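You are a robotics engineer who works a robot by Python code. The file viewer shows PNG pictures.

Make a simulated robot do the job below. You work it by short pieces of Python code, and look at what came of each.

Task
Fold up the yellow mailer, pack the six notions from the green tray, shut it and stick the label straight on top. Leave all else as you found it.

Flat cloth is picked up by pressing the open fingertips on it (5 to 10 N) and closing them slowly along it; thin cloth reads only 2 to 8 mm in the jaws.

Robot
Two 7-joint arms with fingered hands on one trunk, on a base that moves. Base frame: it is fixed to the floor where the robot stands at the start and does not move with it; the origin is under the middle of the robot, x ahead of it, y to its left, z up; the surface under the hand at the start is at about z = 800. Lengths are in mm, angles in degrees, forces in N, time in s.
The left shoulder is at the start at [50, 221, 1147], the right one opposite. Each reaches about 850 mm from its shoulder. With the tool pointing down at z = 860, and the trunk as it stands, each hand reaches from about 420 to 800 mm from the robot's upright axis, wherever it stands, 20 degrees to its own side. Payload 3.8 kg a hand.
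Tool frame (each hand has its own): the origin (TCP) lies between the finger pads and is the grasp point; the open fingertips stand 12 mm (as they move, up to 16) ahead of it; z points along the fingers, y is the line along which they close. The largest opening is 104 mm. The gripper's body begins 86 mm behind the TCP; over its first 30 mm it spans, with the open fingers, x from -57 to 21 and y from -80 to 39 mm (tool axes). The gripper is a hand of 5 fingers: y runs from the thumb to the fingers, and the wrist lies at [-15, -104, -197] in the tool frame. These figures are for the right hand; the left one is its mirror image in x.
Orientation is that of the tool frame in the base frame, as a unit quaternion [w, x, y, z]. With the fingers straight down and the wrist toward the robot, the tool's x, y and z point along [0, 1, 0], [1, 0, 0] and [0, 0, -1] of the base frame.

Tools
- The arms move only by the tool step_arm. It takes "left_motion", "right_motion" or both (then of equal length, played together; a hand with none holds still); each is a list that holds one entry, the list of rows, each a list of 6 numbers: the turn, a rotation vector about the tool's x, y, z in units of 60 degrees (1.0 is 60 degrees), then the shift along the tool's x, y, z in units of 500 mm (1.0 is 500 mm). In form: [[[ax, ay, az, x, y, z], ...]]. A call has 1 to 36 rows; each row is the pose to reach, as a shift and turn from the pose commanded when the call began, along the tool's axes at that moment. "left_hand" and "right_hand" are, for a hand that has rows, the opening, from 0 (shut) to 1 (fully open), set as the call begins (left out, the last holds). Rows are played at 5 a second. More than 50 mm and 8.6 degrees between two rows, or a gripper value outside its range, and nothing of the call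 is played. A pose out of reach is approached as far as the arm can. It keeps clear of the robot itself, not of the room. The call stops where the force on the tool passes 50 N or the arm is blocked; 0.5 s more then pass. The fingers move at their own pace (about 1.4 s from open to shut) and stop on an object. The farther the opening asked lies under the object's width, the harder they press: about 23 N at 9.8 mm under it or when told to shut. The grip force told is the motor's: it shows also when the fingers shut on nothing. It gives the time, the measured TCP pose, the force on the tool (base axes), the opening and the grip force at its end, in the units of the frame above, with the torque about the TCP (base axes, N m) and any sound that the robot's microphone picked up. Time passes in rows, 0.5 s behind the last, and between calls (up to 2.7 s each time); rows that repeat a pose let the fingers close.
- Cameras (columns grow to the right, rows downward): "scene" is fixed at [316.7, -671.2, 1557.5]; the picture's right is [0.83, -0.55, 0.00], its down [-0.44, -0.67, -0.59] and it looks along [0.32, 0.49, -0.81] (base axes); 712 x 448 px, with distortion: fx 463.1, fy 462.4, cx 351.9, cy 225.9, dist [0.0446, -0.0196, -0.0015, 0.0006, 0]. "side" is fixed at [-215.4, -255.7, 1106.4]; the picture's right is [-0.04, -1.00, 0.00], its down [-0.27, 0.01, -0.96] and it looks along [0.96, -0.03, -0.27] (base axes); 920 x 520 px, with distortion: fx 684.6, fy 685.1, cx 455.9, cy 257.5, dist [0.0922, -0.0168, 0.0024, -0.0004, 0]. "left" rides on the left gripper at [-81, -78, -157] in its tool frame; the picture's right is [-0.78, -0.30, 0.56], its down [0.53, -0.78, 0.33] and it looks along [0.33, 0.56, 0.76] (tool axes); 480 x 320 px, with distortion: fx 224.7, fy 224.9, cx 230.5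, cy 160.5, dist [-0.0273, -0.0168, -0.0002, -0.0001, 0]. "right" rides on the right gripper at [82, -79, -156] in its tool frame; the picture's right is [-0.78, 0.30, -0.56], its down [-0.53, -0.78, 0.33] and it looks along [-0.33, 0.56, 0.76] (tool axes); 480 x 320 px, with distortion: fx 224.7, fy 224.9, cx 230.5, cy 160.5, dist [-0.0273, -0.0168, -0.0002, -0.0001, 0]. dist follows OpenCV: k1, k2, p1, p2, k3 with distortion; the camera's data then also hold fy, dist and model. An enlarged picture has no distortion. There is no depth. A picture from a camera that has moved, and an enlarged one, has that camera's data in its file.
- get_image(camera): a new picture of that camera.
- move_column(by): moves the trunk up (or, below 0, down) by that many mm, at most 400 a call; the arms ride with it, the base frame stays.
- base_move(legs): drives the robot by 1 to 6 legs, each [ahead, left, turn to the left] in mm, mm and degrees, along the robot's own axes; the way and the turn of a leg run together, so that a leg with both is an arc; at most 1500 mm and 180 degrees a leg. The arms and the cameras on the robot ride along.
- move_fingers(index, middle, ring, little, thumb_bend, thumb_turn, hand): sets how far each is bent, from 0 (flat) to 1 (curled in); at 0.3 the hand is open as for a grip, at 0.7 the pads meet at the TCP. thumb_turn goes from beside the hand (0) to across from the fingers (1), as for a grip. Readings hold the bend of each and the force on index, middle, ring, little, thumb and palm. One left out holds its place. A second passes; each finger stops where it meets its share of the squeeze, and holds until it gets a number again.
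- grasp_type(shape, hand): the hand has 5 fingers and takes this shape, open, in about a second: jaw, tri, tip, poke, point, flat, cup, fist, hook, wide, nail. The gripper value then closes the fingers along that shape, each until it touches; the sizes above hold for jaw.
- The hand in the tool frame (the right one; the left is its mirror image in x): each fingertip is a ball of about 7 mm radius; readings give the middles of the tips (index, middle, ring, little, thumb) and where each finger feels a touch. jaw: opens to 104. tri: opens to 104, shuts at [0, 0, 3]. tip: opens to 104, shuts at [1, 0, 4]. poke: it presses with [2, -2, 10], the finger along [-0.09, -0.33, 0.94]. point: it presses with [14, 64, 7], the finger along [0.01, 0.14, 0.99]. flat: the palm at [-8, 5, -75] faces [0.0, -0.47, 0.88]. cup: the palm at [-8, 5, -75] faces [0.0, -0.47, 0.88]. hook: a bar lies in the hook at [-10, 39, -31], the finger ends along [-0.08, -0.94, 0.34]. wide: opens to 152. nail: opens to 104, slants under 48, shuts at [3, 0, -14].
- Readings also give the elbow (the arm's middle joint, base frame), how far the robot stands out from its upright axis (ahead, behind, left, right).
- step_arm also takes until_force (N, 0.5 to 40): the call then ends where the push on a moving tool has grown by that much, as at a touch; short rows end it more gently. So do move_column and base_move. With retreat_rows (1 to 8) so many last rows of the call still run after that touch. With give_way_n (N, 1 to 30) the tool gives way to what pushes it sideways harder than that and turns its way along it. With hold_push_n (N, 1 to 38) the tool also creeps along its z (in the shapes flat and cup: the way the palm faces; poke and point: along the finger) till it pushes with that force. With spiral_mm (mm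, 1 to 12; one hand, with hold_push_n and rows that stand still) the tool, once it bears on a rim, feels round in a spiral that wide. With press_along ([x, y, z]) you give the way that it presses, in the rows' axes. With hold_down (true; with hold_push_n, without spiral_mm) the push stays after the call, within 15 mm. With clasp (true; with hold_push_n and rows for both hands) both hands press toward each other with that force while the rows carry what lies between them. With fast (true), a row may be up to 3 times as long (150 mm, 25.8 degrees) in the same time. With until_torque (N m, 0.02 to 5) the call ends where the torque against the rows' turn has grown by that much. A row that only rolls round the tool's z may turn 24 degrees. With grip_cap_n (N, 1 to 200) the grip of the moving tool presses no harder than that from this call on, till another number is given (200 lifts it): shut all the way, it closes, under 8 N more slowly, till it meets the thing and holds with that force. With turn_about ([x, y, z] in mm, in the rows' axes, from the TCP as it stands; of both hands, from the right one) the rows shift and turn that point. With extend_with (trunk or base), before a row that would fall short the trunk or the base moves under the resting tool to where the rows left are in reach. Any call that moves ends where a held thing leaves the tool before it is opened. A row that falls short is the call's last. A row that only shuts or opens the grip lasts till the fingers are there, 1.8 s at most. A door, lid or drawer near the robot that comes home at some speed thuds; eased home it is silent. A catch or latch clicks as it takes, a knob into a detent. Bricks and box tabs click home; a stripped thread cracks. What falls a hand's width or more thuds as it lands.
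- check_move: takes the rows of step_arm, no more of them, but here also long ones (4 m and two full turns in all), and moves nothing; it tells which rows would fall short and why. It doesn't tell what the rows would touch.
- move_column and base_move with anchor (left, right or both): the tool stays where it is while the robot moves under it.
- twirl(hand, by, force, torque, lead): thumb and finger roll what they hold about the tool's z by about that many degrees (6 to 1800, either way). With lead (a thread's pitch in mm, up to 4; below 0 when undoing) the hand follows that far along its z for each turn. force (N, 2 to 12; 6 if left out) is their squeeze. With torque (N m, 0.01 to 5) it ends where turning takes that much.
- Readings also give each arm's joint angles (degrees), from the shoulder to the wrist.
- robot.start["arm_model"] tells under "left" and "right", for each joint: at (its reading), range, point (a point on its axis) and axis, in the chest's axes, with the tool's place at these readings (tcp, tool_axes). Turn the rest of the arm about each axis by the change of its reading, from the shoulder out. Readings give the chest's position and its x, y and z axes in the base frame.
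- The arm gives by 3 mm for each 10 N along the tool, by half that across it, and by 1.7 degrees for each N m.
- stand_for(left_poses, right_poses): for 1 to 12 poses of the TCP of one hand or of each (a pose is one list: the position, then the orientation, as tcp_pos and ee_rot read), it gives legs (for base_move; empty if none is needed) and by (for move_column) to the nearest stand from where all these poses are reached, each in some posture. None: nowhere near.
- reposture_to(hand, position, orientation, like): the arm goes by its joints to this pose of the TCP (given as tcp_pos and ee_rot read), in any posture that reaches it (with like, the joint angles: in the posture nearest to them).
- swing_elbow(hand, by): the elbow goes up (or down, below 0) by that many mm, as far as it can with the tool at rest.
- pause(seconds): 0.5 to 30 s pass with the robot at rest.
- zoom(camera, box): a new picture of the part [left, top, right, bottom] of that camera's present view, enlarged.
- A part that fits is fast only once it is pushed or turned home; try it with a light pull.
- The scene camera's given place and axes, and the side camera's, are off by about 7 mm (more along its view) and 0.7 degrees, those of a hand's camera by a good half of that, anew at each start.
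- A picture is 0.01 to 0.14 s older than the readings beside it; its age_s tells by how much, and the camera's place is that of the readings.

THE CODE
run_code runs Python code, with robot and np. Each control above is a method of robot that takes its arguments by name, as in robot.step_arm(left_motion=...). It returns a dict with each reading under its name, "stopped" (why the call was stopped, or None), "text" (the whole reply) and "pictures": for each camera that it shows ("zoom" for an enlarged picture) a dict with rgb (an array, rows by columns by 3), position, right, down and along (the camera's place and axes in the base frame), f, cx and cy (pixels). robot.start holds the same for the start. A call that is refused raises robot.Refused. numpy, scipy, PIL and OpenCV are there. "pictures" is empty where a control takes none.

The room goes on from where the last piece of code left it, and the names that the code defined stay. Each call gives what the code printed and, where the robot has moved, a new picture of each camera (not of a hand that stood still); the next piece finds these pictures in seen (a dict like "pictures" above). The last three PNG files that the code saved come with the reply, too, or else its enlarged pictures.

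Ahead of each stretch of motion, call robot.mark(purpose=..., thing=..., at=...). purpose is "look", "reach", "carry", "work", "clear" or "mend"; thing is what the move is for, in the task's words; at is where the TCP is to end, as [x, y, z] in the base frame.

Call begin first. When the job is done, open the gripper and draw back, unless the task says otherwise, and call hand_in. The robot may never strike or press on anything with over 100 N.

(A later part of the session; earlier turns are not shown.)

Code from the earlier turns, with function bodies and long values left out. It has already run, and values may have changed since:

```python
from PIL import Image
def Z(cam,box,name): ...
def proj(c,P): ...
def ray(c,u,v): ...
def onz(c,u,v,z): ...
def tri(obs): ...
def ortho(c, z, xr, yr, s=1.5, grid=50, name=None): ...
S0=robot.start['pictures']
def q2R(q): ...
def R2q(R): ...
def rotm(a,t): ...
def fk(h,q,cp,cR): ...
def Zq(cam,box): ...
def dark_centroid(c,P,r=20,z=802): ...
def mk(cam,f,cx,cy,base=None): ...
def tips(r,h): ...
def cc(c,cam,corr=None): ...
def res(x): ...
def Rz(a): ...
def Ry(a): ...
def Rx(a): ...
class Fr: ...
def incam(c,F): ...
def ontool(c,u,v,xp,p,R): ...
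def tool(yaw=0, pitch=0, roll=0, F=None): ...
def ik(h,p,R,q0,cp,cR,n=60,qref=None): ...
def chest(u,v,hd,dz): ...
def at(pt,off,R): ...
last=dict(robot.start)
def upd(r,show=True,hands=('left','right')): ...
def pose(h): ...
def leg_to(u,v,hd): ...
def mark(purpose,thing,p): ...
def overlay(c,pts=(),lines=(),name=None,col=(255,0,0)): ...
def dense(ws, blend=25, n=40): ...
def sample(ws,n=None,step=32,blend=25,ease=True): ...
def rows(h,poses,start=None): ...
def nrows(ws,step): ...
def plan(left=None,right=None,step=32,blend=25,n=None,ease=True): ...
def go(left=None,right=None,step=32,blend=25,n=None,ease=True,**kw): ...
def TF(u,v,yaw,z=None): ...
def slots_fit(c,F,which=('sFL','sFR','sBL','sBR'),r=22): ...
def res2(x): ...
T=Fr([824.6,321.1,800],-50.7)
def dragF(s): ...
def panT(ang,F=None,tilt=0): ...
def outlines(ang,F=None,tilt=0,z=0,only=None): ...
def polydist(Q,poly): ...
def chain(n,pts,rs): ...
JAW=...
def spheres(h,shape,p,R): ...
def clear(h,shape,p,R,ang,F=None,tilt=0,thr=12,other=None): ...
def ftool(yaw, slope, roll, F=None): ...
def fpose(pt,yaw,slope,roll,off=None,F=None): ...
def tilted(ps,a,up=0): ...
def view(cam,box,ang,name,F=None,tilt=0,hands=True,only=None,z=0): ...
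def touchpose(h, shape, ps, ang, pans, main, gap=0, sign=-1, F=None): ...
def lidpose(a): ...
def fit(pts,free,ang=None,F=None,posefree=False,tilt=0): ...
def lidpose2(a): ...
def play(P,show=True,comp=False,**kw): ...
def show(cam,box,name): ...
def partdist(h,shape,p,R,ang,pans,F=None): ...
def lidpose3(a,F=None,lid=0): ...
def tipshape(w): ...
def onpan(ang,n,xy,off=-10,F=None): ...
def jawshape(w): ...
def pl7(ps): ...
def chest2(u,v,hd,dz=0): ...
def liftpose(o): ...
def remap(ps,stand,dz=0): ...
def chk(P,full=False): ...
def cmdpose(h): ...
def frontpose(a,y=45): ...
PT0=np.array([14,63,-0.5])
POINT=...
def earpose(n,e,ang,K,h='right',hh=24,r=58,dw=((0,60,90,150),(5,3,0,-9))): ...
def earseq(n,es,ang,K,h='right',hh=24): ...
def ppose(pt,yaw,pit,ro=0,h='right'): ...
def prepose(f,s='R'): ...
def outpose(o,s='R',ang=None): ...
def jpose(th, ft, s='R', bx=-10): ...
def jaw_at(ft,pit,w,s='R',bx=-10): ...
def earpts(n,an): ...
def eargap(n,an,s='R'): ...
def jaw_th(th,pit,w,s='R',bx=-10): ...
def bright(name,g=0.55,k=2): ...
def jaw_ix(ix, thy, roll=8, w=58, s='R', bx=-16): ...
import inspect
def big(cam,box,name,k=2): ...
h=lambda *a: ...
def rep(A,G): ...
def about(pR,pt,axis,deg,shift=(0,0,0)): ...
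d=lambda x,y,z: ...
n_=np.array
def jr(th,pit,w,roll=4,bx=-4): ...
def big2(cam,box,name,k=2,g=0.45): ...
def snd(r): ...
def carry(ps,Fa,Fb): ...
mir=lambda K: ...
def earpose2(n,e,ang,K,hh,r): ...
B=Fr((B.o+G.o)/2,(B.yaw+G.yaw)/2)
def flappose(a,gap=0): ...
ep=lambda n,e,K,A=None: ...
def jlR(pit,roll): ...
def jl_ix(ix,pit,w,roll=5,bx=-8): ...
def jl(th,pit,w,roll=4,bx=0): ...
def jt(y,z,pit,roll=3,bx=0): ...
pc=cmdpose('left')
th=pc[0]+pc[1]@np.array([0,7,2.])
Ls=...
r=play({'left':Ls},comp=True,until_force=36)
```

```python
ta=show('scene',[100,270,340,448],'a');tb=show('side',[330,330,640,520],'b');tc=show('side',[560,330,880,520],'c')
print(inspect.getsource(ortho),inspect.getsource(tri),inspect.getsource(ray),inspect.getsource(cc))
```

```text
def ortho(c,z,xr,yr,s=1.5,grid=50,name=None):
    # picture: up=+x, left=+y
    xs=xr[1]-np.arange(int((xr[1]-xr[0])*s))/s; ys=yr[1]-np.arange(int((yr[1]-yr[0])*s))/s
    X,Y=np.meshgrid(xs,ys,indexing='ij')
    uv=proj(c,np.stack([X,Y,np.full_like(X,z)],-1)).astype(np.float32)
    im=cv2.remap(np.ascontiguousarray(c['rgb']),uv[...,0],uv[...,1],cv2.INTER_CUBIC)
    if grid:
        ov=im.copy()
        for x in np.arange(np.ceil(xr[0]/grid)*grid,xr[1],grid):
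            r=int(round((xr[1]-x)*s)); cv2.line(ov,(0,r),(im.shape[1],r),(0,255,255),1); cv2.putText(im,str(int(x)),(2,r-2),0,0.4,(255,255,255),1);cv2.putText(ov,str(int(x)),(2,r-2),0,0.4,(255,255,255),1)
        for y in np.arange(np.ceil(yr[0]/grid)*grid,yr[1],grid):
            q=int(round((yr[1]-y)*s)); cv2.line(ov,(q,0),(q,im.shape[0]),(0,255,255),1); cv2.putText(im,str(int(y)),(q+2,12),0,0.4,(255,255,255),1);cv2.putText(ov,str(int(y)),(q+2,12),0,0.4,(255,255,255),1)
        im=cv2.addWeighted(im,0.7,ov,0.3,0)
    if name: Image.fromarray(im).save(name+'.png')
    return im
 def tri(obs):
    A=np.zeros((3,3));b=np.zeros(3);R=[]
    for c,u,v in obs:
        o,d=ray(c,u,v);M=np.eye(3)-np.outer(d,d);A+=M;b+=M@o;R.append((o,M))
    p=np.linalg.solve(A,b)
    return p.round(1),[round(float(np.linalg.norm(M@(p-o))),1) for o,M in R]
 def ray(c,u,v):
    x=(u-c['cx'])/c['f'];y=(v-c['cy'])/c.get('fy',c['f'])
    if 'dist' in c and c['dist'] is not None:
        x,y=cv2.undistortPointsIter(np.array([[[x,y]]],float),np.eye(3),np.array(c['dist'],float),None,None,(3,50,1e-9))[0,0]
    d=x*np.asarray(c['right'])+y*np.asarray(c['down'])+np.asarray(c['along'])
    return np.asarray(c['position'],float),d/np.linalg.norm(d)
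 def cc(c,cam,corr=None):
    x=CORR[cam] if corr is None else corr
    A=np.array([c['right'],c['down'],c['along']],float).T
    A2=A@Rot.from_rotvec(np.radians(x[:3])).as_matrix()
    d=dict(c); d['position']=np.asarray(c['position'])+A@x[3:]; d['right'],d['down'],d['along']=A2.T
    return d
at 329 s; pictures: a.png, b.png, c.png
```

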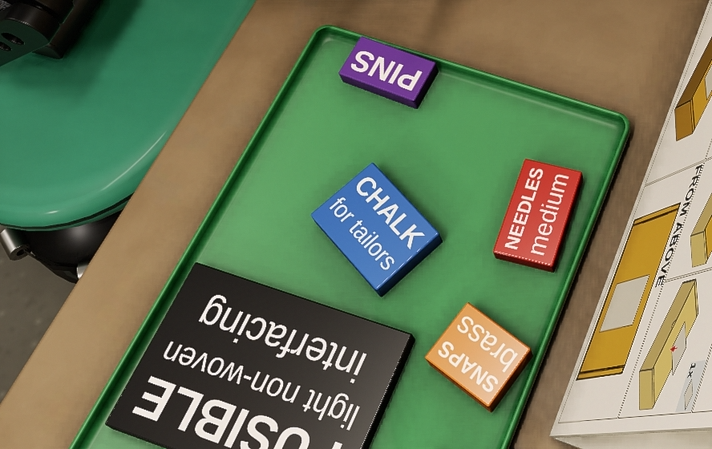

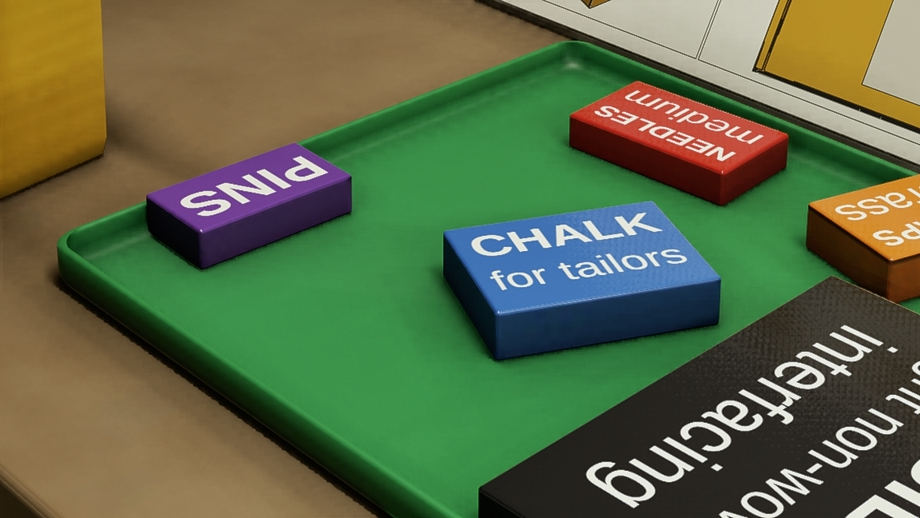

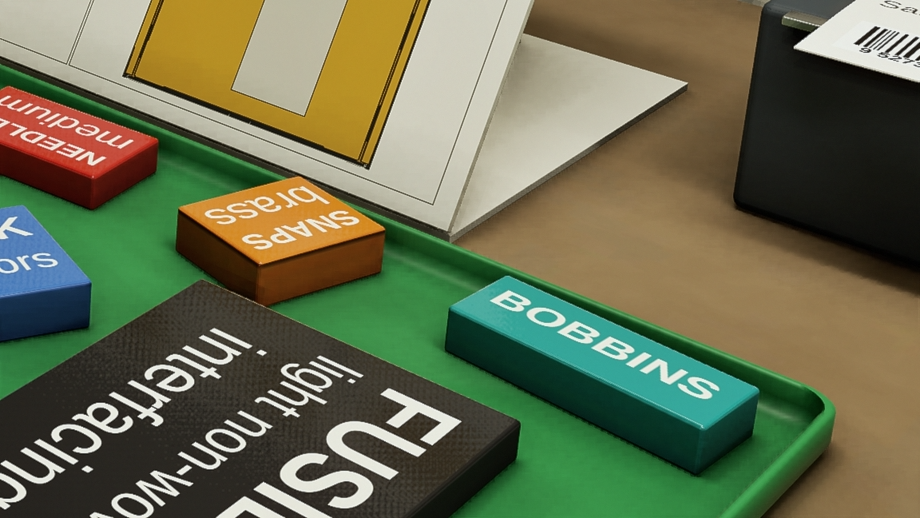

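```python
OBS={
'PINS':[[(ta,359,37),(tb,147,196)],[(ta,436,62),(tb,297,143)],[(ta,415,102),(tb,351,177)],[(ta,339,74),(tb,201,233)]],
'CHALK':[[(ta,372,163),(tb,444,231)],[(ta,439,236),(tb,654,202)],[(ta,381,289),(tb,720,280)],[(ta,312,215),(tb,497,313)]],
'NEEDLES':[[(ta,526,159),(tb,570,116)],[(ta,581,171),(tb,637,81)],[(ta,554,265),(tb,788,134)],[(ta,494,251),(tb,722,174)]],
'SNAPS':[[(ta,469,302),(tc,178,207)],[(ta,531,349),(tc,300,177)],[(ta,490,405),(tc,385,229)],[(ta,426,356),(tc,260,265)]],
'FUS':[[(ta,197,262),(tb,480,488)],[(ta,412,335),(tc,201,279)]]}
NOT={}
for k,L in OBS.items():
    Q=[]
    for o in L:
        p,e=tri(o);Q.append(T.l(p));print(k,T.l(p).round(1),e)
    NOT[k]=np.array(Q)
    if len(Q)==4: print('  sides',[round(float(np.linalg.norm((Q[i]-Q[(i+1)%4])[:2])),1) for i in range(4)])
for nm,c,uv in [('PINS bottom',tb,(202,268)),('CHALK bottom',tb,(498,360)),('NEEDLES bottom',tb,(722,206)),('SNAPS bottom',tc,(262,306)),('BOB bottom',tc,(696,474)),('BOB bottom',tc,(446,351)),('BOB bottom',tc,(753,435)),('FUS bottom',tc,(517,459))]:
    print(nm,[T.l(onz(c,*uv,800+z)).round(1).tolist() for z in(1,3,5)])
for z in (17,19,21):
    print(z,'BOB',[T.l(onz(tc,*uv,800+z))[:2].round(1).tolist() for uv in[(449,308),(507,275),(760,390),(702,431)]],'FUS',T.l(onz(tc,520,421,800+z))[:2].round(1),T.l(onz(ta,106,423,800+z))[:2].round(1))
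```

```text
PINS [  94.9 -703.8   18.7] [0.1, 0.1]
PINS [ 155.5 -704.9   18.1] [0.3, 0.3]
PINS [ 154.  -736.1   17.2] [0.7, 0.7]
PINS [  94.6 -733.7   17.6] [0.4, 0.4]
  sides [60.6, 31.2, 59.4, 29.9]
CHALK [ 148.  -786.4   20.4] [0.5, 0.5]
CHALK [ 210.9 -816.9   20. ] [0.8, 0.8]
CHALK [ 190.9 -858.7   18.4] [0.3, 0.3]
CHALK [ 127.4 -830.    19.9] [0.6, 0.6]
  sides [69.9, 46.3, 69.7, 48.2]
NEEDLES [ 242.6 -750.9   16.6] [0.3, 0.3]
NEEDLES [ 280.9 -748.1   17.7] [0.1, 0.1]
NEEDLES [ 287.2 -811.1   17.2] [0.1, 0.1]
NEEDLES [ 247.4 -814.4   16.6] [0.3, 0.3]
  sides [38.4, 63.4, 39.9, 63.7]
SNAPS [ 246.6 -849.2   20.2] [0.4, 0.4]
SNAPS [ 293.7 -863.4   20.1] [0.2, 0.2]
SNAPS [ 283.1 -900.2   20. ] [0.0, 0.0]
SNAPS [ 235.5 -886.8   19.8] [0.0, 0.0]
  sides [49.2, 38.3, 49.5, 39.2]
FUS [  71.9 -879.2   15.9] [0.2, 0.2]
FUS [ 220.6 -877.1   16.3] [0.6, 0.6]
PINS bottom [[99.3, -726.5, 1.0], [97.2, -729.3, 3.0], [95.2, -732.2, 5.0]]
CHALK bottom [[132.1, -825.4, 1.0], [129.8, -827.7, 3.0], [127.6, -829.9, 5.0]]
NEEDLES bottom [[254.0, -809.8, 1.0], [250.9, -812.1, 3.0], [247.8, -814.5, 5.0]]
SNAPS bottom [[244.1, -883.3, 1.0], [241.1, -885.2, 3.0], [238.1, -887.0, 5.0]]
BOB bottom [[257.6, -1008.0, 1.0], [254.5, -1009.0, 3.0], [251.5, -1010.0, 5.0]]
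BOB bottom [[263.0, -933.8, 1.0], [259.9, -935.3, 3.0], [256.8, -936.8, 5.0]]
BOB bottom [[287.0, -1010.9, 1.0], [283.7, -1011.9, 3.0], [280.4, -1012.9, 5.0]]
FUS bottom [[228.6, -973.3, 1.0], [225.7, -974.6, 3.0], [222.8, -975.8, 5.0]]
17 BOB [[259.8, -934.8], [290.1, -936.8], [283.5, -1011.9], [252.7, -1009.4]] FUS [ 221.7 -975.8] [  73.8 -978.5]
19 BOB [[256.5, -936.4], [286.7, -938.4], [280.1, -1012.9], [249.5, -1010.5]] FUS [ 218.7 -977.1] [  74.8 -978.6]
21 BOB [[253.2, -938.0], [283.2, -940.0], [276.6, -1014.0], [246.3, -1011.6]] FUS [ 215.7 -978.4] [  75.8 -978.7]
at 329 s; pictures: none, as the robot has not moved
```

```python
big2('side',[0,300,460,520],'a',k=1,g=0.6);big2('scene',[0,150,260,448],'b',k=1,g=0.6)
print(list(S0.keys()) if isinstance(S0,dict) else type(S0))
ims=[np.asarray(Image.fromarray(S0[k]['rgb']).resize((480,320))) for k in S0]
Image.fromarray(np.vstack([np.hstack(ims[:2]),np.hstack(ims[2:4])])).save('c.png')
print(robot.start.get('stands out'))
```

```text
['scene', 'right', 'left', 'side']
[573.0, 324.0, 409.0, 543.0]
at 332 s; pictures: a.png, b.png, c.png
```

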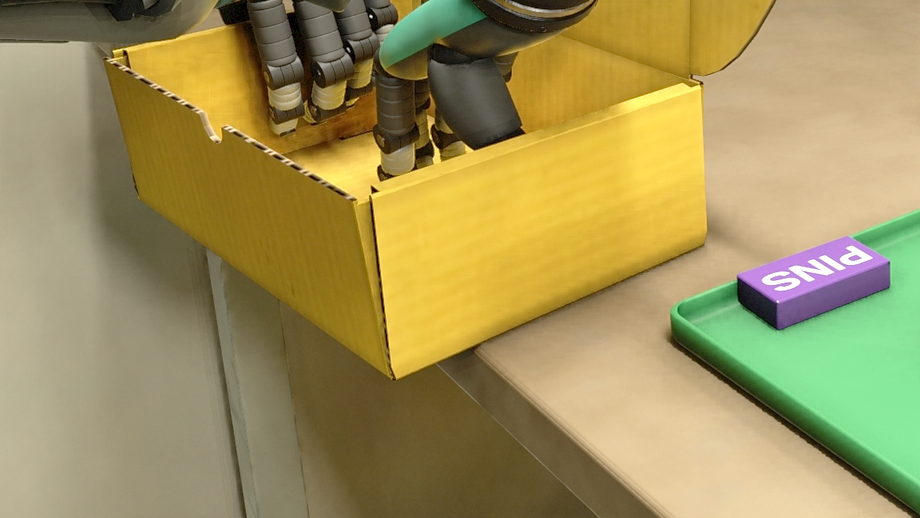

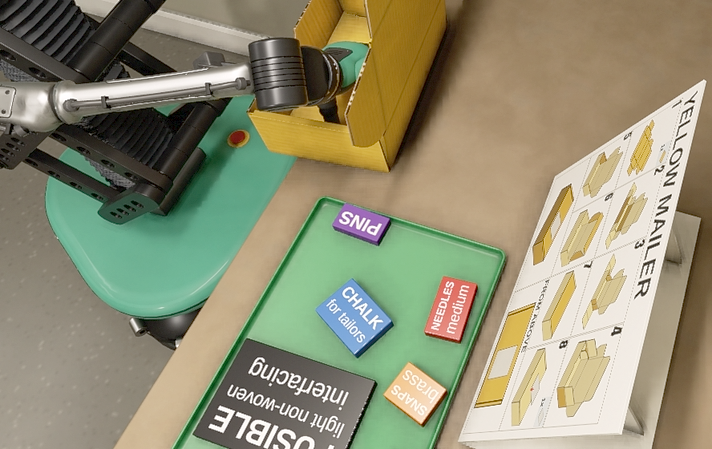

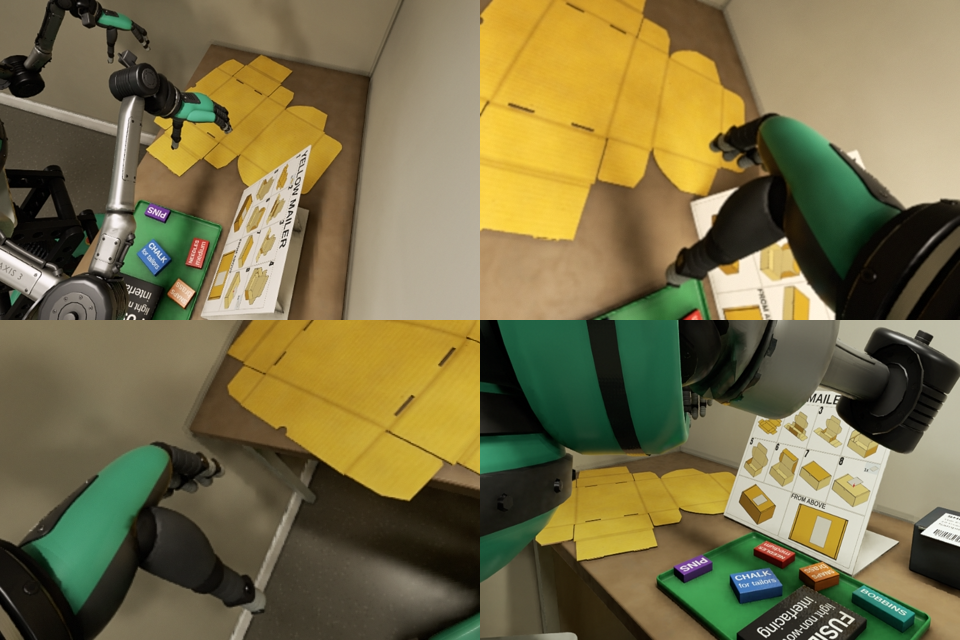

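```python
AB=dict(F=85,Bk=85.5,lid=-1,DR=3,FL=90,FR=90,BL=90,BR=90,OL=90,OR=90,SL=75,SR=75,IL=105,IR=105)
c6=view('scene',[150,40,330,280],AB,'a',hands=False);c4=view('side',[30,40,420,460],AB,'b',hands=False)
def dustpose(dl,s='L',ang=None,a=74,back=0):
    sg=1 if s=='L' else -1;h='left' if s=='L' else 'right'
    yaw,pit,ro,r,lid,bk=[np.interp(dl,[-12,0,30,60,90,135,165,180],k) for k in(
        [52,52,56,56,48,28,14,8],[20,20,20,22,26,34,42,46],[6,6,4,2,0,0,0,0],[58,58,56,52,50,50,50,50],[0,0,5,3,0,-5,-8,-9],[0,0,3,2,1,0,0,0])]
    A=dict(ang or AB);A['D'+s]=dl;A['lid']=A['lid']+lid-back;A['Bk']=A['Bk']+bk
    R=tool(-sg*yaw,pit,-sg*ro,F=B)
    return touchpose(h,POINT,(onpan(A,'D'+s,(158.5+a,sg*(118.5+r)),-10.5)-R@(PT0*[-sg,1,1]),R),A,['D'+s],'D'+s),A
Rh=('right',JAW,*pose('right'));q=last['left_joint angles'];cp,cR=np.array(last['chest position']),np.array(last['chest axes']).T
for dl in(-12,0,20,40,60,80,100,120,140,160,180):
    ps,an=dustpose(dl);q,err,pt=ik('left',*ps,q,cp,cR,qref=q);t=ps[0]+ps[1]@(PT0*[-1,1,1]);TT=panT(an);loc=(t-TT['DL'][1])@TT['DL'][0]-[158.5,118.5,0]
    print(dl,B.l(t).round(0),loc.round(0),clear('left',POINT,*ps,an,thr=14,other=Rh),partdist('left',POINT,*ps,an,['DL']),round(err,1),q.round(0).astype(int).tolist(),T.l(ps[0]+ps[1]@[15,-104,-197]).round(0))
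```

```text
-12 [128. 170. 147.] [ 74.  58. -24.] {'DL': (0.0, 'index')} {'index': 0.0, 'curl': 30.7, 'thumb': 5.4, 'palm': 36.8, 'flange': 108.2, 'cam': 162.1} 0.0 [59, 34, -33, 60, 91, -63, -49] [  18. -147.  274.]
0 [111. 177. 149.] [ 74.  58. -19.] {'DL': (0.0, 'index')} {'index': 0.0, 'curl': 34.3, 'thumb': 10.8, 'palm': 41.9, 'flange': 113.5, 'cam': 166.9} 0.0 [56, 37, -32, 67, 92, -62, -46] [   1. -143.  275.]
20 [ 74. 175. 151.] [ 74.  57. -12.] {'DL': (0.0, 'index')} {'index': 0.0, 'curl': 36.8, 'thumb': 15.4, 'palm': 45.0, 'flange': 116.7, 'cam': 169.0} 0.0 [50, 43, -30, 78, 93, -62, -44] [ -30. -145.  279.]
40 [ 52. 166. 150.] [ 74.  55. -10.] {'DL': (-0.0, 'index')} {'index': -0.0, 'curl': 39.7, 'thumb': 17.0, 'palm': 46.8, 'flange': 118.3, 'cam': 169.6} 0.0 [46, 45, -29, 85, 93, -59, -43] [ -51. -155.  276.]
60 [ 44. 152. 151.] [ 74.  52. -10.] {'DL': (-0.0, 'index')} {'index': -0.0, 'curl': 44.3, 'thumb': 20.2, 'palm': 50.5, 'flange': 122.0, 'cam': 172.3} 0.0 [43, 46, -29, 90, 92, -56, -40] [ -64. -171.  273.]
80 [ 40. 136. 153.] [ 74.  51. -10.] {'DL': (-0.0, 'index')} {'index': -0.0, 'curl': 48.8, 'thumb': 24.6, 'palm': 56.3, 'flange': 128.2, 'cam': 178.0} 0.0 [38, 48, -29, 98, 83, -47, -30] [ -91. -198.  265.]
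100 [ 42. 119. 156.] [ 74.  50. -11.] {'DL': (0.0, 'index')} {'index': 0.0, 'curl': 52.9, 'thumb': 29.3, 'palm': 64.0, 'flange': 136.1, 'cam': 185.8} 0.0 [32, 46, -27, 105, 66, -41, -14] [-115. -233.  255.]
120 [ 49. 101. 157.] [ 74.  50. -11.] {'DL': (0.0, 'index')} {'index': 0.0, 'curl': 54.5, 'thumb': 33.4, 'palm': 72.9, 'flange': 144.7, 'cam': 194.2} 0.0 [26, 37, -23, 110, 43, -42, 1] [-135. -275.  241.]
140 [ 62.  86. 157.] [ 74.  50. -11.] {'DL': (0.0, 'index')} {'index': 0.0, 'curl': 53.3, 'thumb': 36.5, 'palm': 81.5, 'flange': 151.4, 'cam': 200.3} 0.0 [21, 24, -21, 112, 20, -43, 9] [-146. -320.  224.]
160 [ 78.  75. 155.] [ 74.  50. -10.] {'DL': (-0.0, 'index')} {'index': -0.0, 'curl': 48.9, 'thumb': 37.4, 'palm': 87.0, 'flange': 151.7, 'cam': 203.7} 0.0 [16, 9, -19, 109, -2, -38, 15] [-149. -367.  198.]
180 [ 96.  68. 151.] [ 74.  50. -11.] {'lid': (-0.0, 'index'), 'DL': (0.0, 'index')} {'index': 0.0, 'curl': 38.7, 'thumb': 36.3, 'palm': 86.5, 'flange': 141.2, 'cam': 205.5} 0.0 [13, -6, -16, 102, -24, -29, 19] [-142. -408.  170.]
at 334 s; pictures: a.png, b.png
```

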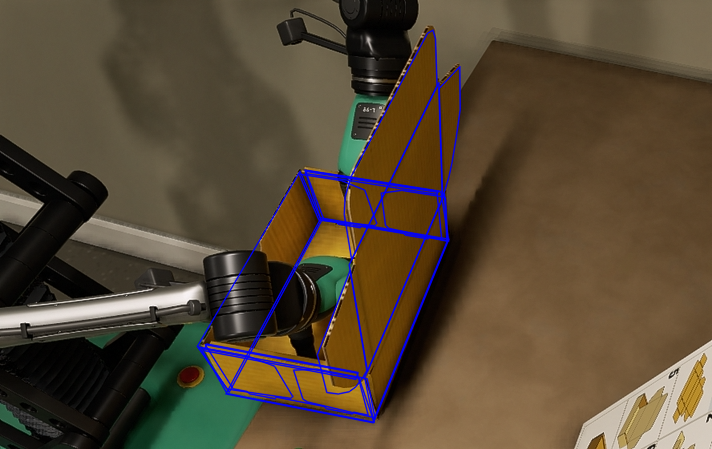

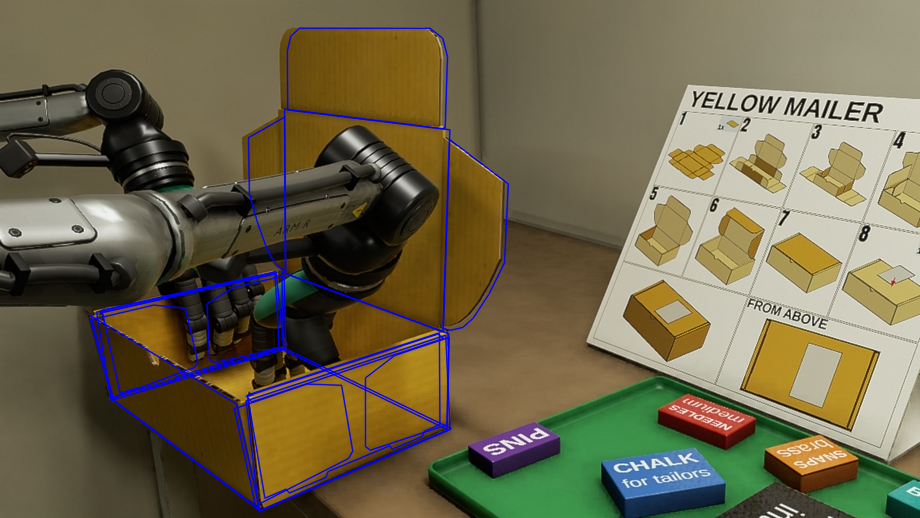

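```python
pm=pose('left');pc=cmdpose('left')
Lpre=ppose([62,216,148],-54,18,-6,'left')
Ls=[(0.4*pc[0]+0.6*pm[0],pm[1]),(pm[0]+d(0,-2,1),pm[1]),(pm[0]+d(0,-4,3),pm[1])]
Ls+=sample([Ls[-1],(B.w([0,131,100]),jlR(2,3)),Lpre],step=30,blend=25)
for p in Ls: print(B.l(p[0]).round(0),clear('left',jawshape(45),*p,AB,thr=8,other=Rh))
print(clear('left',POINT,*Lpre,AB,thr=20))
```

```text
[ -0. 139.  18.] {'base': (4.6, 'index'), 'FL': (7.1, 'index'), 'BL': (7.0, 'middle'), 'SL': (6.7, 'little'), 'IL': (3.8, 'middle'), 'TABLE': (7.6, 'index')}
[ -1. 137.  26.] {'IL': (5.8, 'middle')}
[ -1. 135.  28.] {'IL': (7.8, 'middle')}
[ -1. 134.  34.] {}
[ -1. 133.  51.] {}
[ -0. 132.  78.] {}
[  1. 136. 100.] {}
[  7. 155. 105.] {}
[ 12. 176. 108.] {}
[ 18. 196. 112.] {}
[ 23. 216. 116.] {}
[ 29. 236. 120.] {}
[ 34. 255. 123.] {}
[ 37. 268. 126.] {}
[ 38. 272. 127.] {}
{}
at 334 s; pictures: none, as the robot has not moved
```

```python
mark('reach','left flap of the lid',Lpre[0])
r=play({'left':Ls},comp=True,left_hand=45/104);print(snd(r))
if not r['stopped']: r=upd(robot.grasp_type(shape='point',hand='left'),hands=['left'])
print(last['right_ft_force'])
c6=show('scene',[150,40,330,280],'a');c4=show('side',[30,40,420,460],'b');cl=big('left',[40,0,340,240],'c')
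```

```text
t 338.4 stopped: None {}
  left T [  37.2 -252.5  131.5] F [ 0.4  1.4 -0.3] w 46.3 ff [0.0, 0.0, 0.1, 0.0, 0.0, 0.0] q [49, 47, -29, 79, 95, -66, -44] elb [-363.  -95.  233.]
[]
t 340.1 stopped: None {}
  left T [  37.1 -252.6  131.5] F [0.  0.  0.2] w 0.0 ff [0.0, 0.1, 0.1, 0.0, 0.0, 0.0] q [49, 47, -29, 79, 95, -66, -44] elb [-363.  -95.  233.]
[0.4, 0.5, 24.3]
at 341 s; pictures: scene, left, side, a.png, b.png, c.png
```

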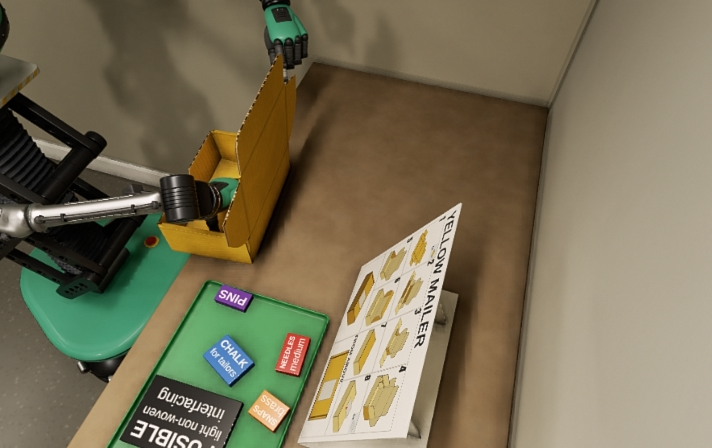

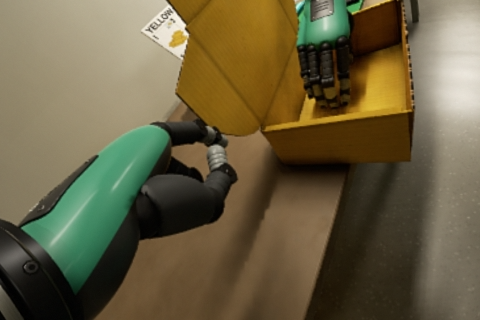

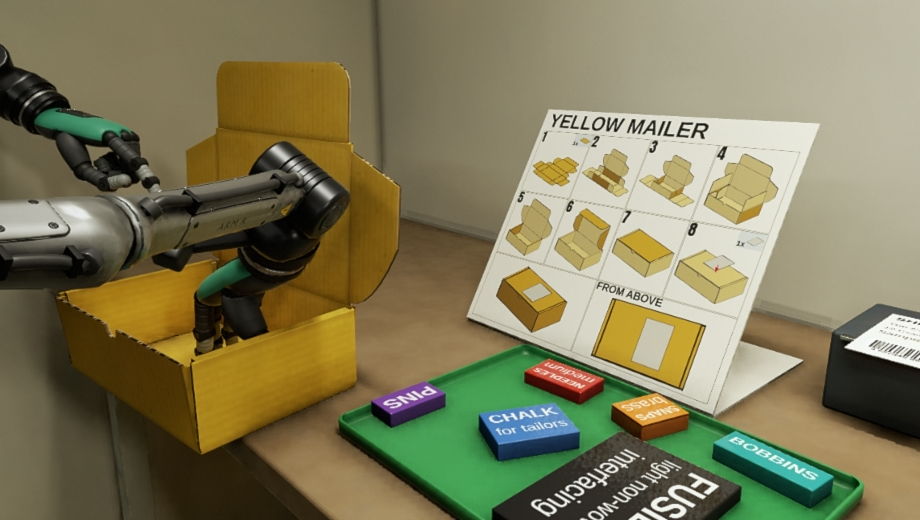

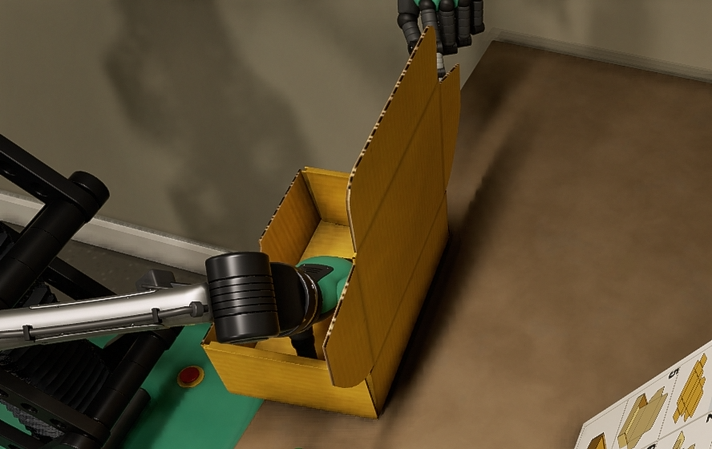

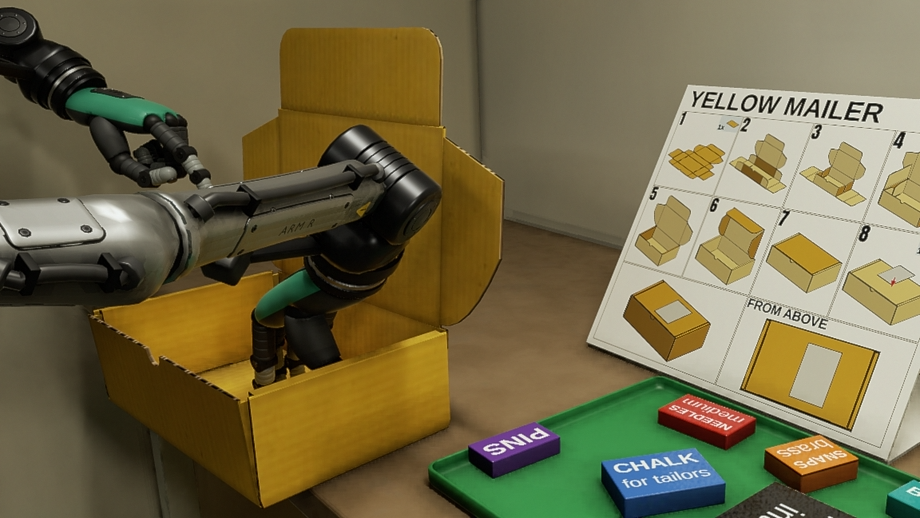

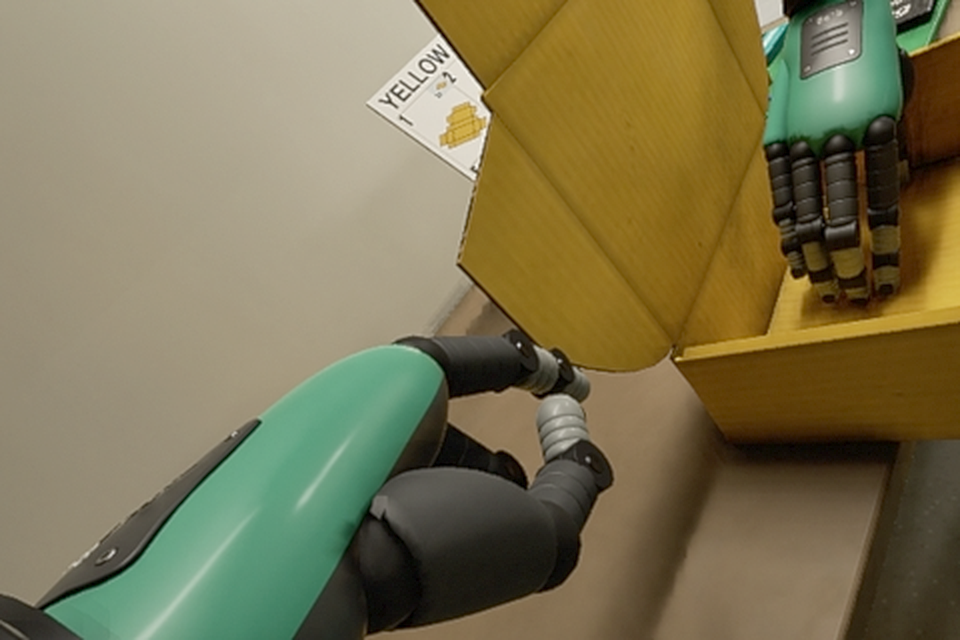

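```python
pts=[(c4,'OR',(80,-129,-3),n_([450,422])),(c4,'OR',(-80,-129,-3),n_([262,503])),(c4,'OR',(-80,-208,-3),n_([249,401])),(c4,'OR',(80,-208,-3),n_([447,333])),(c4,'DR',(281.5,-187.5,0),n_([503,180])),(c4,'DL',(281.5,187.5,0),n_([243,137])),(c4,'lid',(313,-118.5,0),n_([445,127])),(c4,'lid',(313,118.5,0),n_([279,109])),(c4,'F',(-158,125.5,-3),n_([89,316])),
(c6,'OR',(80,-129,-3),n_([377,416])),(c6,'OR',(-80,-129,-3),n_([227,389])),(c6,'DL',(281.5,187.5,-3),n_([460,65])),(c6,'DR',(281.5,-187.5,-3),n_([325,349])),(c6,'F',(-158,125.5,-1.5),n_([301,169])),
(cl,'DL',(281.5,187.5,0),h(462,264)),(cl,'lid',(313,118.5,0),h(483,95)),(cl,'OL',(80,208,-3),h(677,363)),(cl,'OL',(80,129,-3),h(727,442))]
AB,G=fit(pts,['F','Bk','lid','DR','DL'],AB,posefree=True);B=G
fw=[ppose([108,210,148],-52,19,-6,'left')]+[dustpose(x)[0] for x in(-10,0,15,30,45,60,75,90,105,120,135,150,165,180)]+[dustpose(180,back=5)[0]]
PD=sample([pose('left')]+fw,step=24,blend=8)
print(len(PD));chk({'left':PD})
for p in PD[:9]: print(B.l(p[0]+p[1]@(PT0*[-1,1,1])).round(0),clear('left',POINT,*p,AB,thr=12))
```

```text
{'F': 87.0, 'Bk': 90.0, 'lid': -6.4, 'DR': 1.1, 'FL': 90, 'FR': 90, 'BL': 90, 'BR': 90, 'OL': 90, 'OR': 90, 'SL': 75, 'SR': 75, 'IL': 105, 'IR': 105, 'DL': -0.8} res [0.2, 4.5, -0.3, 4.9, -0.1, -1.3, -0.8, 0.4, 0.7, 1.8, -1.5, 0.2, -1.2, 1.4, -1.7, -0.1, -0.8, -1.5, -0.6, 4.9, 1.8, 4.8, -0.5, -1.6, -0.8, 1.3, 0.4, 0.1, -3.3, 1.6, -2.7, 1.5, -2.9, 0.1, 1.3, 2.8] [  26.2 -520.9    3. ] 6.2
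24
every row is in reach
[ 66. 209. 148.] {}
[ 74. 209. 148.] {}
[ 87. 209. 148.] {}
[104. 210. 148.] {}
[114. 193. 148.] {}
[118. 173. 147.] {'DL': (6.4, 'thumb')}
[ 95. 177. 149.] {'DL': (-8.5, 'index')}
[ 70. 175. 151.] {'DL': (9.6, 'index')}
[ 48. 166. 151.] {}
at 343 s; pictures: scene, side
```

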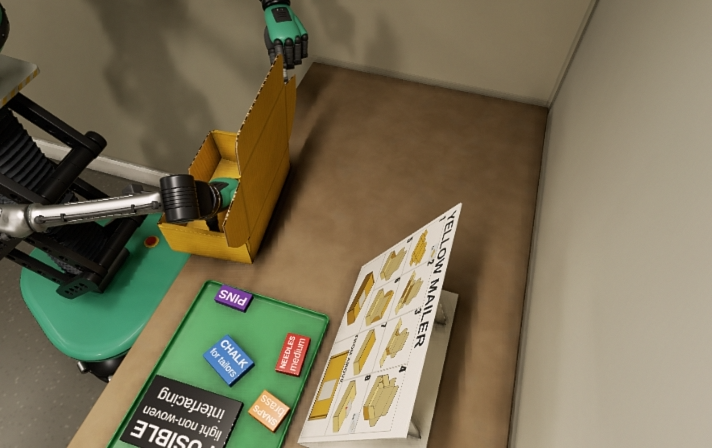

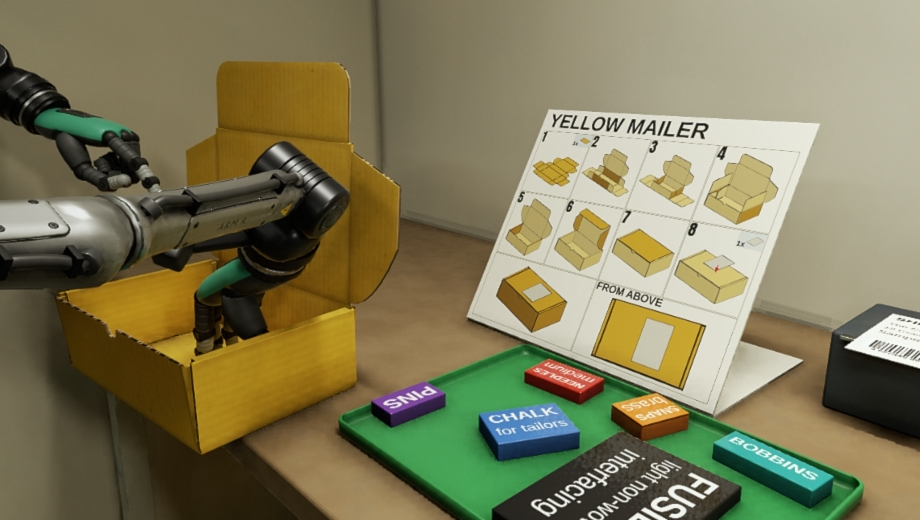

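```python
pts2=[(c,n,((xy[0],np.sign(xy[1])*127,-3) if abs(xy[1])==129 else xy),uv) for c,n,xy,uv in pts]
AB,G=fit(pts2,['F','lid','DR','DL'],dict(AB,Bk=87),posefree=True);B=G
fw=[ppose([108,210,148],-52,19,-6,'left')]+[dustpose(x)[0] for x in(-8,0,15,30,45,60,75,90,105,120,135,150,165,180)]+[dustpose(180,back=5)[0]]
PD=sample([pose('left')]+fw,step=24,blend=8)
mark('work','left flap of the lid',PD[-1][0])
r=play({'left':PD});print(snd(r),last['right_ft_force'],last['left_touch'],B.l(tips(last,'left')[0]))
c6=show('scene',[150,20,340,280],'a');c4=show('side',[30,30,420,460],'b');cl=big('left',[100,20,400,240],'c')
```

```text
{'F': 86.7, 'Bk': 87, 'lid': -1.8, 'DR': 1.3, 'FL': 90, 'FR': 90, 'BL': 90, 'BR': 90, 'OL': 90, 'OR': 90, 'SL': 75, 'SR': 75, 'IL': 105, 'IR': 105, 'DL': 0.2} res [0.2, 6.4, -0.3, 6.7, -0.3, -1.4, -0.8, 0.4, 0.7, 1.6, -1.6, -0.2, -1.5, 1.2, -1.5, -0.5, -0.9, -1.5, -0.3, 5.9, 2.7, 5.6, -0.5, -2.0, -0.8, 1.2, 0.6, -0.2, -3.6, 1.3, -3.1, 1.3, -3.3, 0.2, 1.6, 4.1] [  26.4 -520.6    3. ] 6.1
t 348.9 stopped: None {}
  left T [  73.3 -426.1  108.3] F [-2.3 -0.2  1.6] w 0.0 ff [3.7, 0.0, 0.0, 0.0, 0.0, 0.0] q [17, 7, -24, 103, -31, -33, 39] elb [-434. -283.   88.]
[] [2.7, 0.8, 21.5] [[-9.8, 70.0, 5.5], None, None, None, None] [ 96.40729267  68.92388337 150.74372135]
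at 350 s; pictures: scene, left, side, a.png, b.png, c.png
```

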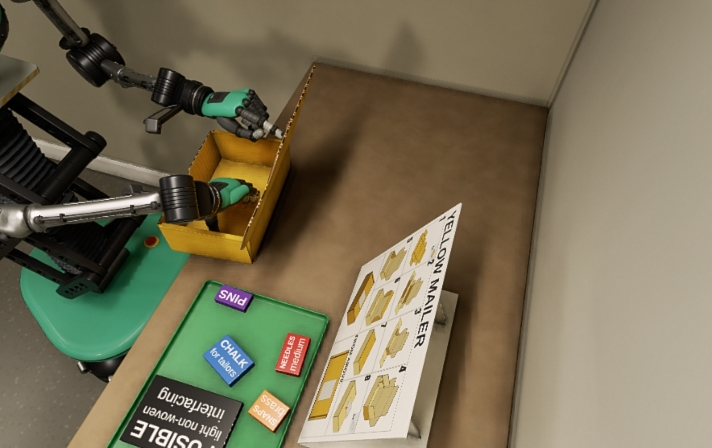

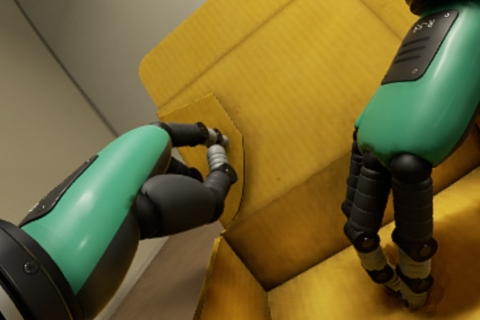

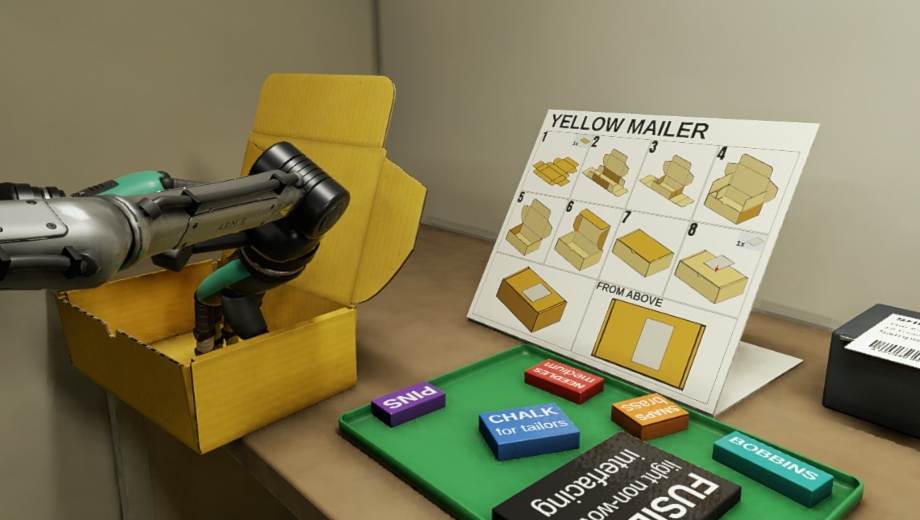

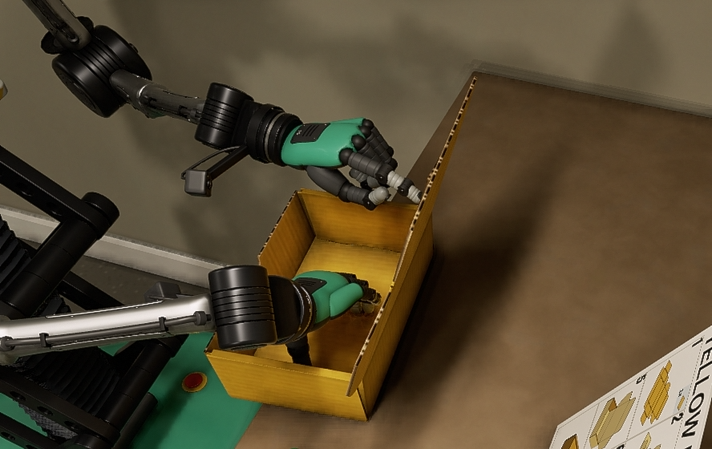

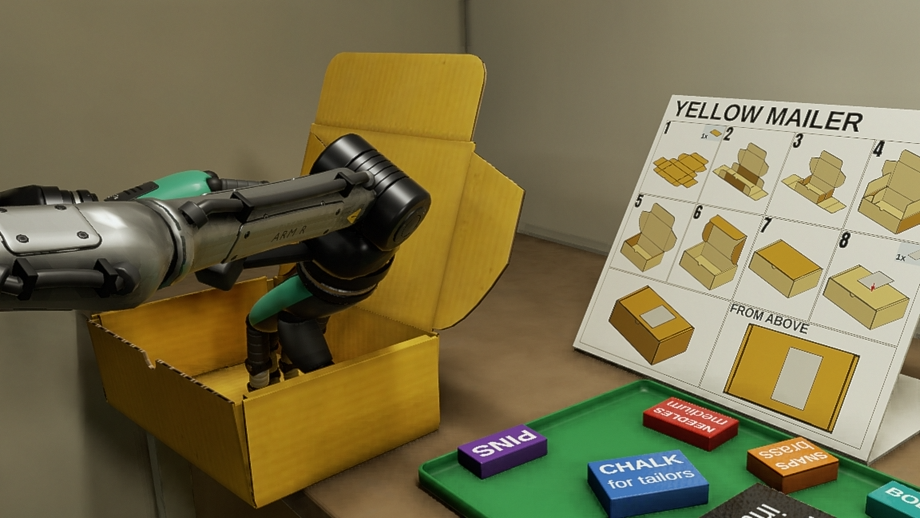

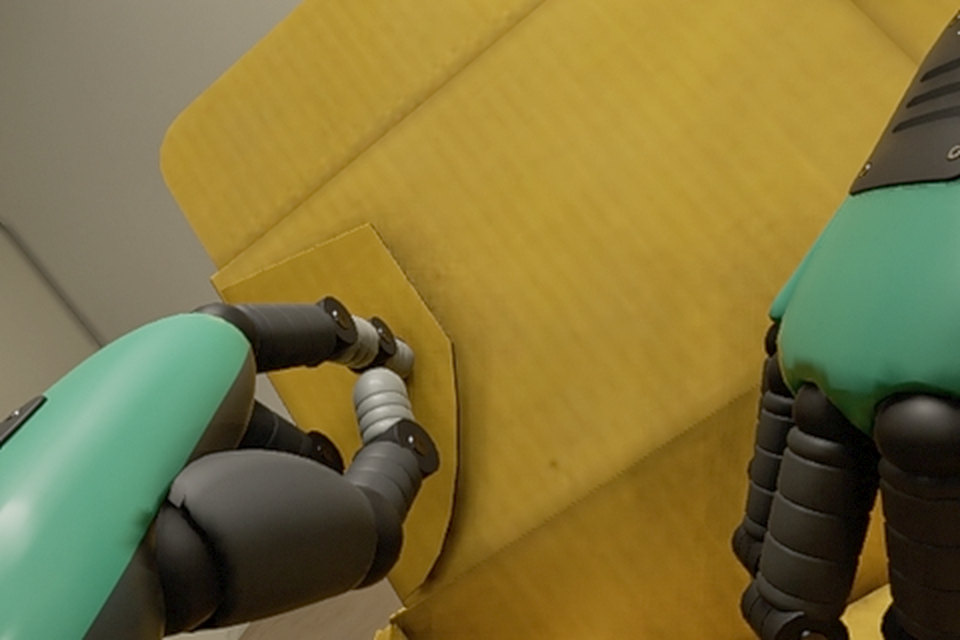

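```python
pts=[(cl,'DL',(281.5,187.5,-1.5),h(370,223)),(cl,'DL',(226,187.5,-1.5),h(454,340)),(cl,'lid',(313,118.5,0),h(213,277)),(cl,'lid',(161,118.5,0),h(404,609)),(c4,'DR',(281.5,-187.5,0),n_([523,192])),(c4,'lid',(313,-118.5,0),n_([474,142])),(c4,'lid',(313,118.5,0),n_([314,122]))]
A=fit(pts,['lid','DL','Bk'],dict(AB,DL=170,lid=-15))
A=fit(pts,['lid','DL'],dict(AB,DL=170,lid=-15))
TT=panT(A);print((tips(last,'left')[0]-TT['DL'][1])@TT['DL'][0]-[158.5,118.5,0])
overlay(cl,[],outlines(A,z=-1.5,only=['lid','DL','tuck']),'a')
```

```text
{'F': 86.7, 'Bk': 84.9, 'lid': -14.7, 'DR': 1.3, 'FL': 90, 'FR': 90, 'BL': 90, 'BR': 90, 'OL': 90, 'OR': 90, 'SL': 75, 'SR': 75, 'IL': 105, 'IR': 105, 'DL': 172.0} res [-0.4, 1.5, -1.2, 2.0, -2.0, 1.8, -0.7, -1.7, 2.7, 0.1, 0.7, 1.1, -2.4, 1.6] [  26.4 -520.6    3. ] 6.1
{'F': 86.7, 'Bk': 87, 'lid': -17.7, 'DR': 1.3, 'FL': 90, 'FR': 90, 'BL': 90, 'BR': 90, 'OL': 90, 'OR': 90, 'SL': 75, 'SR': 75, 'IL': 105, 'IR': 105, 'DL': 171.7} res [-0.5, 1.7, -1.3, 2.2, -1.8, 2.3, -1.2, -0.3, 2.1, 0.7, 0.4, 1.8, -2.8, 2.3] [  26.4 -520.6    3. ] 6.1
[73.4311193  51.16439252 -8.79008692]
at 350 s; pictures: a.png
```

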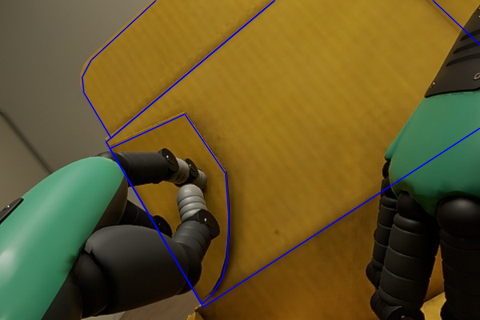

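```python
A=dict(A,Bk=85,lid=-14.7)
t0=tips(last,'left')[0];p0=pose('left')
t1=onpan(dict(A,DL=173),'DL',(158.5+60,118.5+50),-8.6);t2=onpan(dict(A,DL=181),'DL',(158.5+51,118.5+48),-8.0)
Ls=[(p0[0]+t-t0,p0[1]) for t in(t1,(t1+t2)/2,t2)]
print([clear('left',POINT,*L,dict(A,DL=178),thr=10,other=Rh) for L in Ls])
mark('work','left flap of the lid',Ls[-1][0])
r=play({'left':Ls});print(last['left_touch'],B.l(tips(last,'left')[0]))
c4=show('side',[30,30,420,460],'b');cl=big('left',[100,20,400,240],'c')
```

```text
[{'lid': (3.9, 'index'), 'DL': (2.2, 'index')}, {'lid': (0.2, 'index'), 'DL': (-1.5, 'index')}, {'lid': (-3.6, 'index'), 'DL': (-5.2, 'index')}]
t 351.5 stopped: None {}
  left T [  75.9 -424.8   86.4] F [-3.1 -0.6  4.5] w 0.0 ff [5.4, 0.1, 0.0, 0.0, 0.0, 0.1] q [18, 11, -27, 100, -37, -31, 50] elb [-431. -262.   90.]
[[-12.5, 72.8, 3.9], None, None, None, None] [100.17106666  70.40131679 131.93053567]
at 352 s; pictures: scene, left, side, b.png, c.png
```

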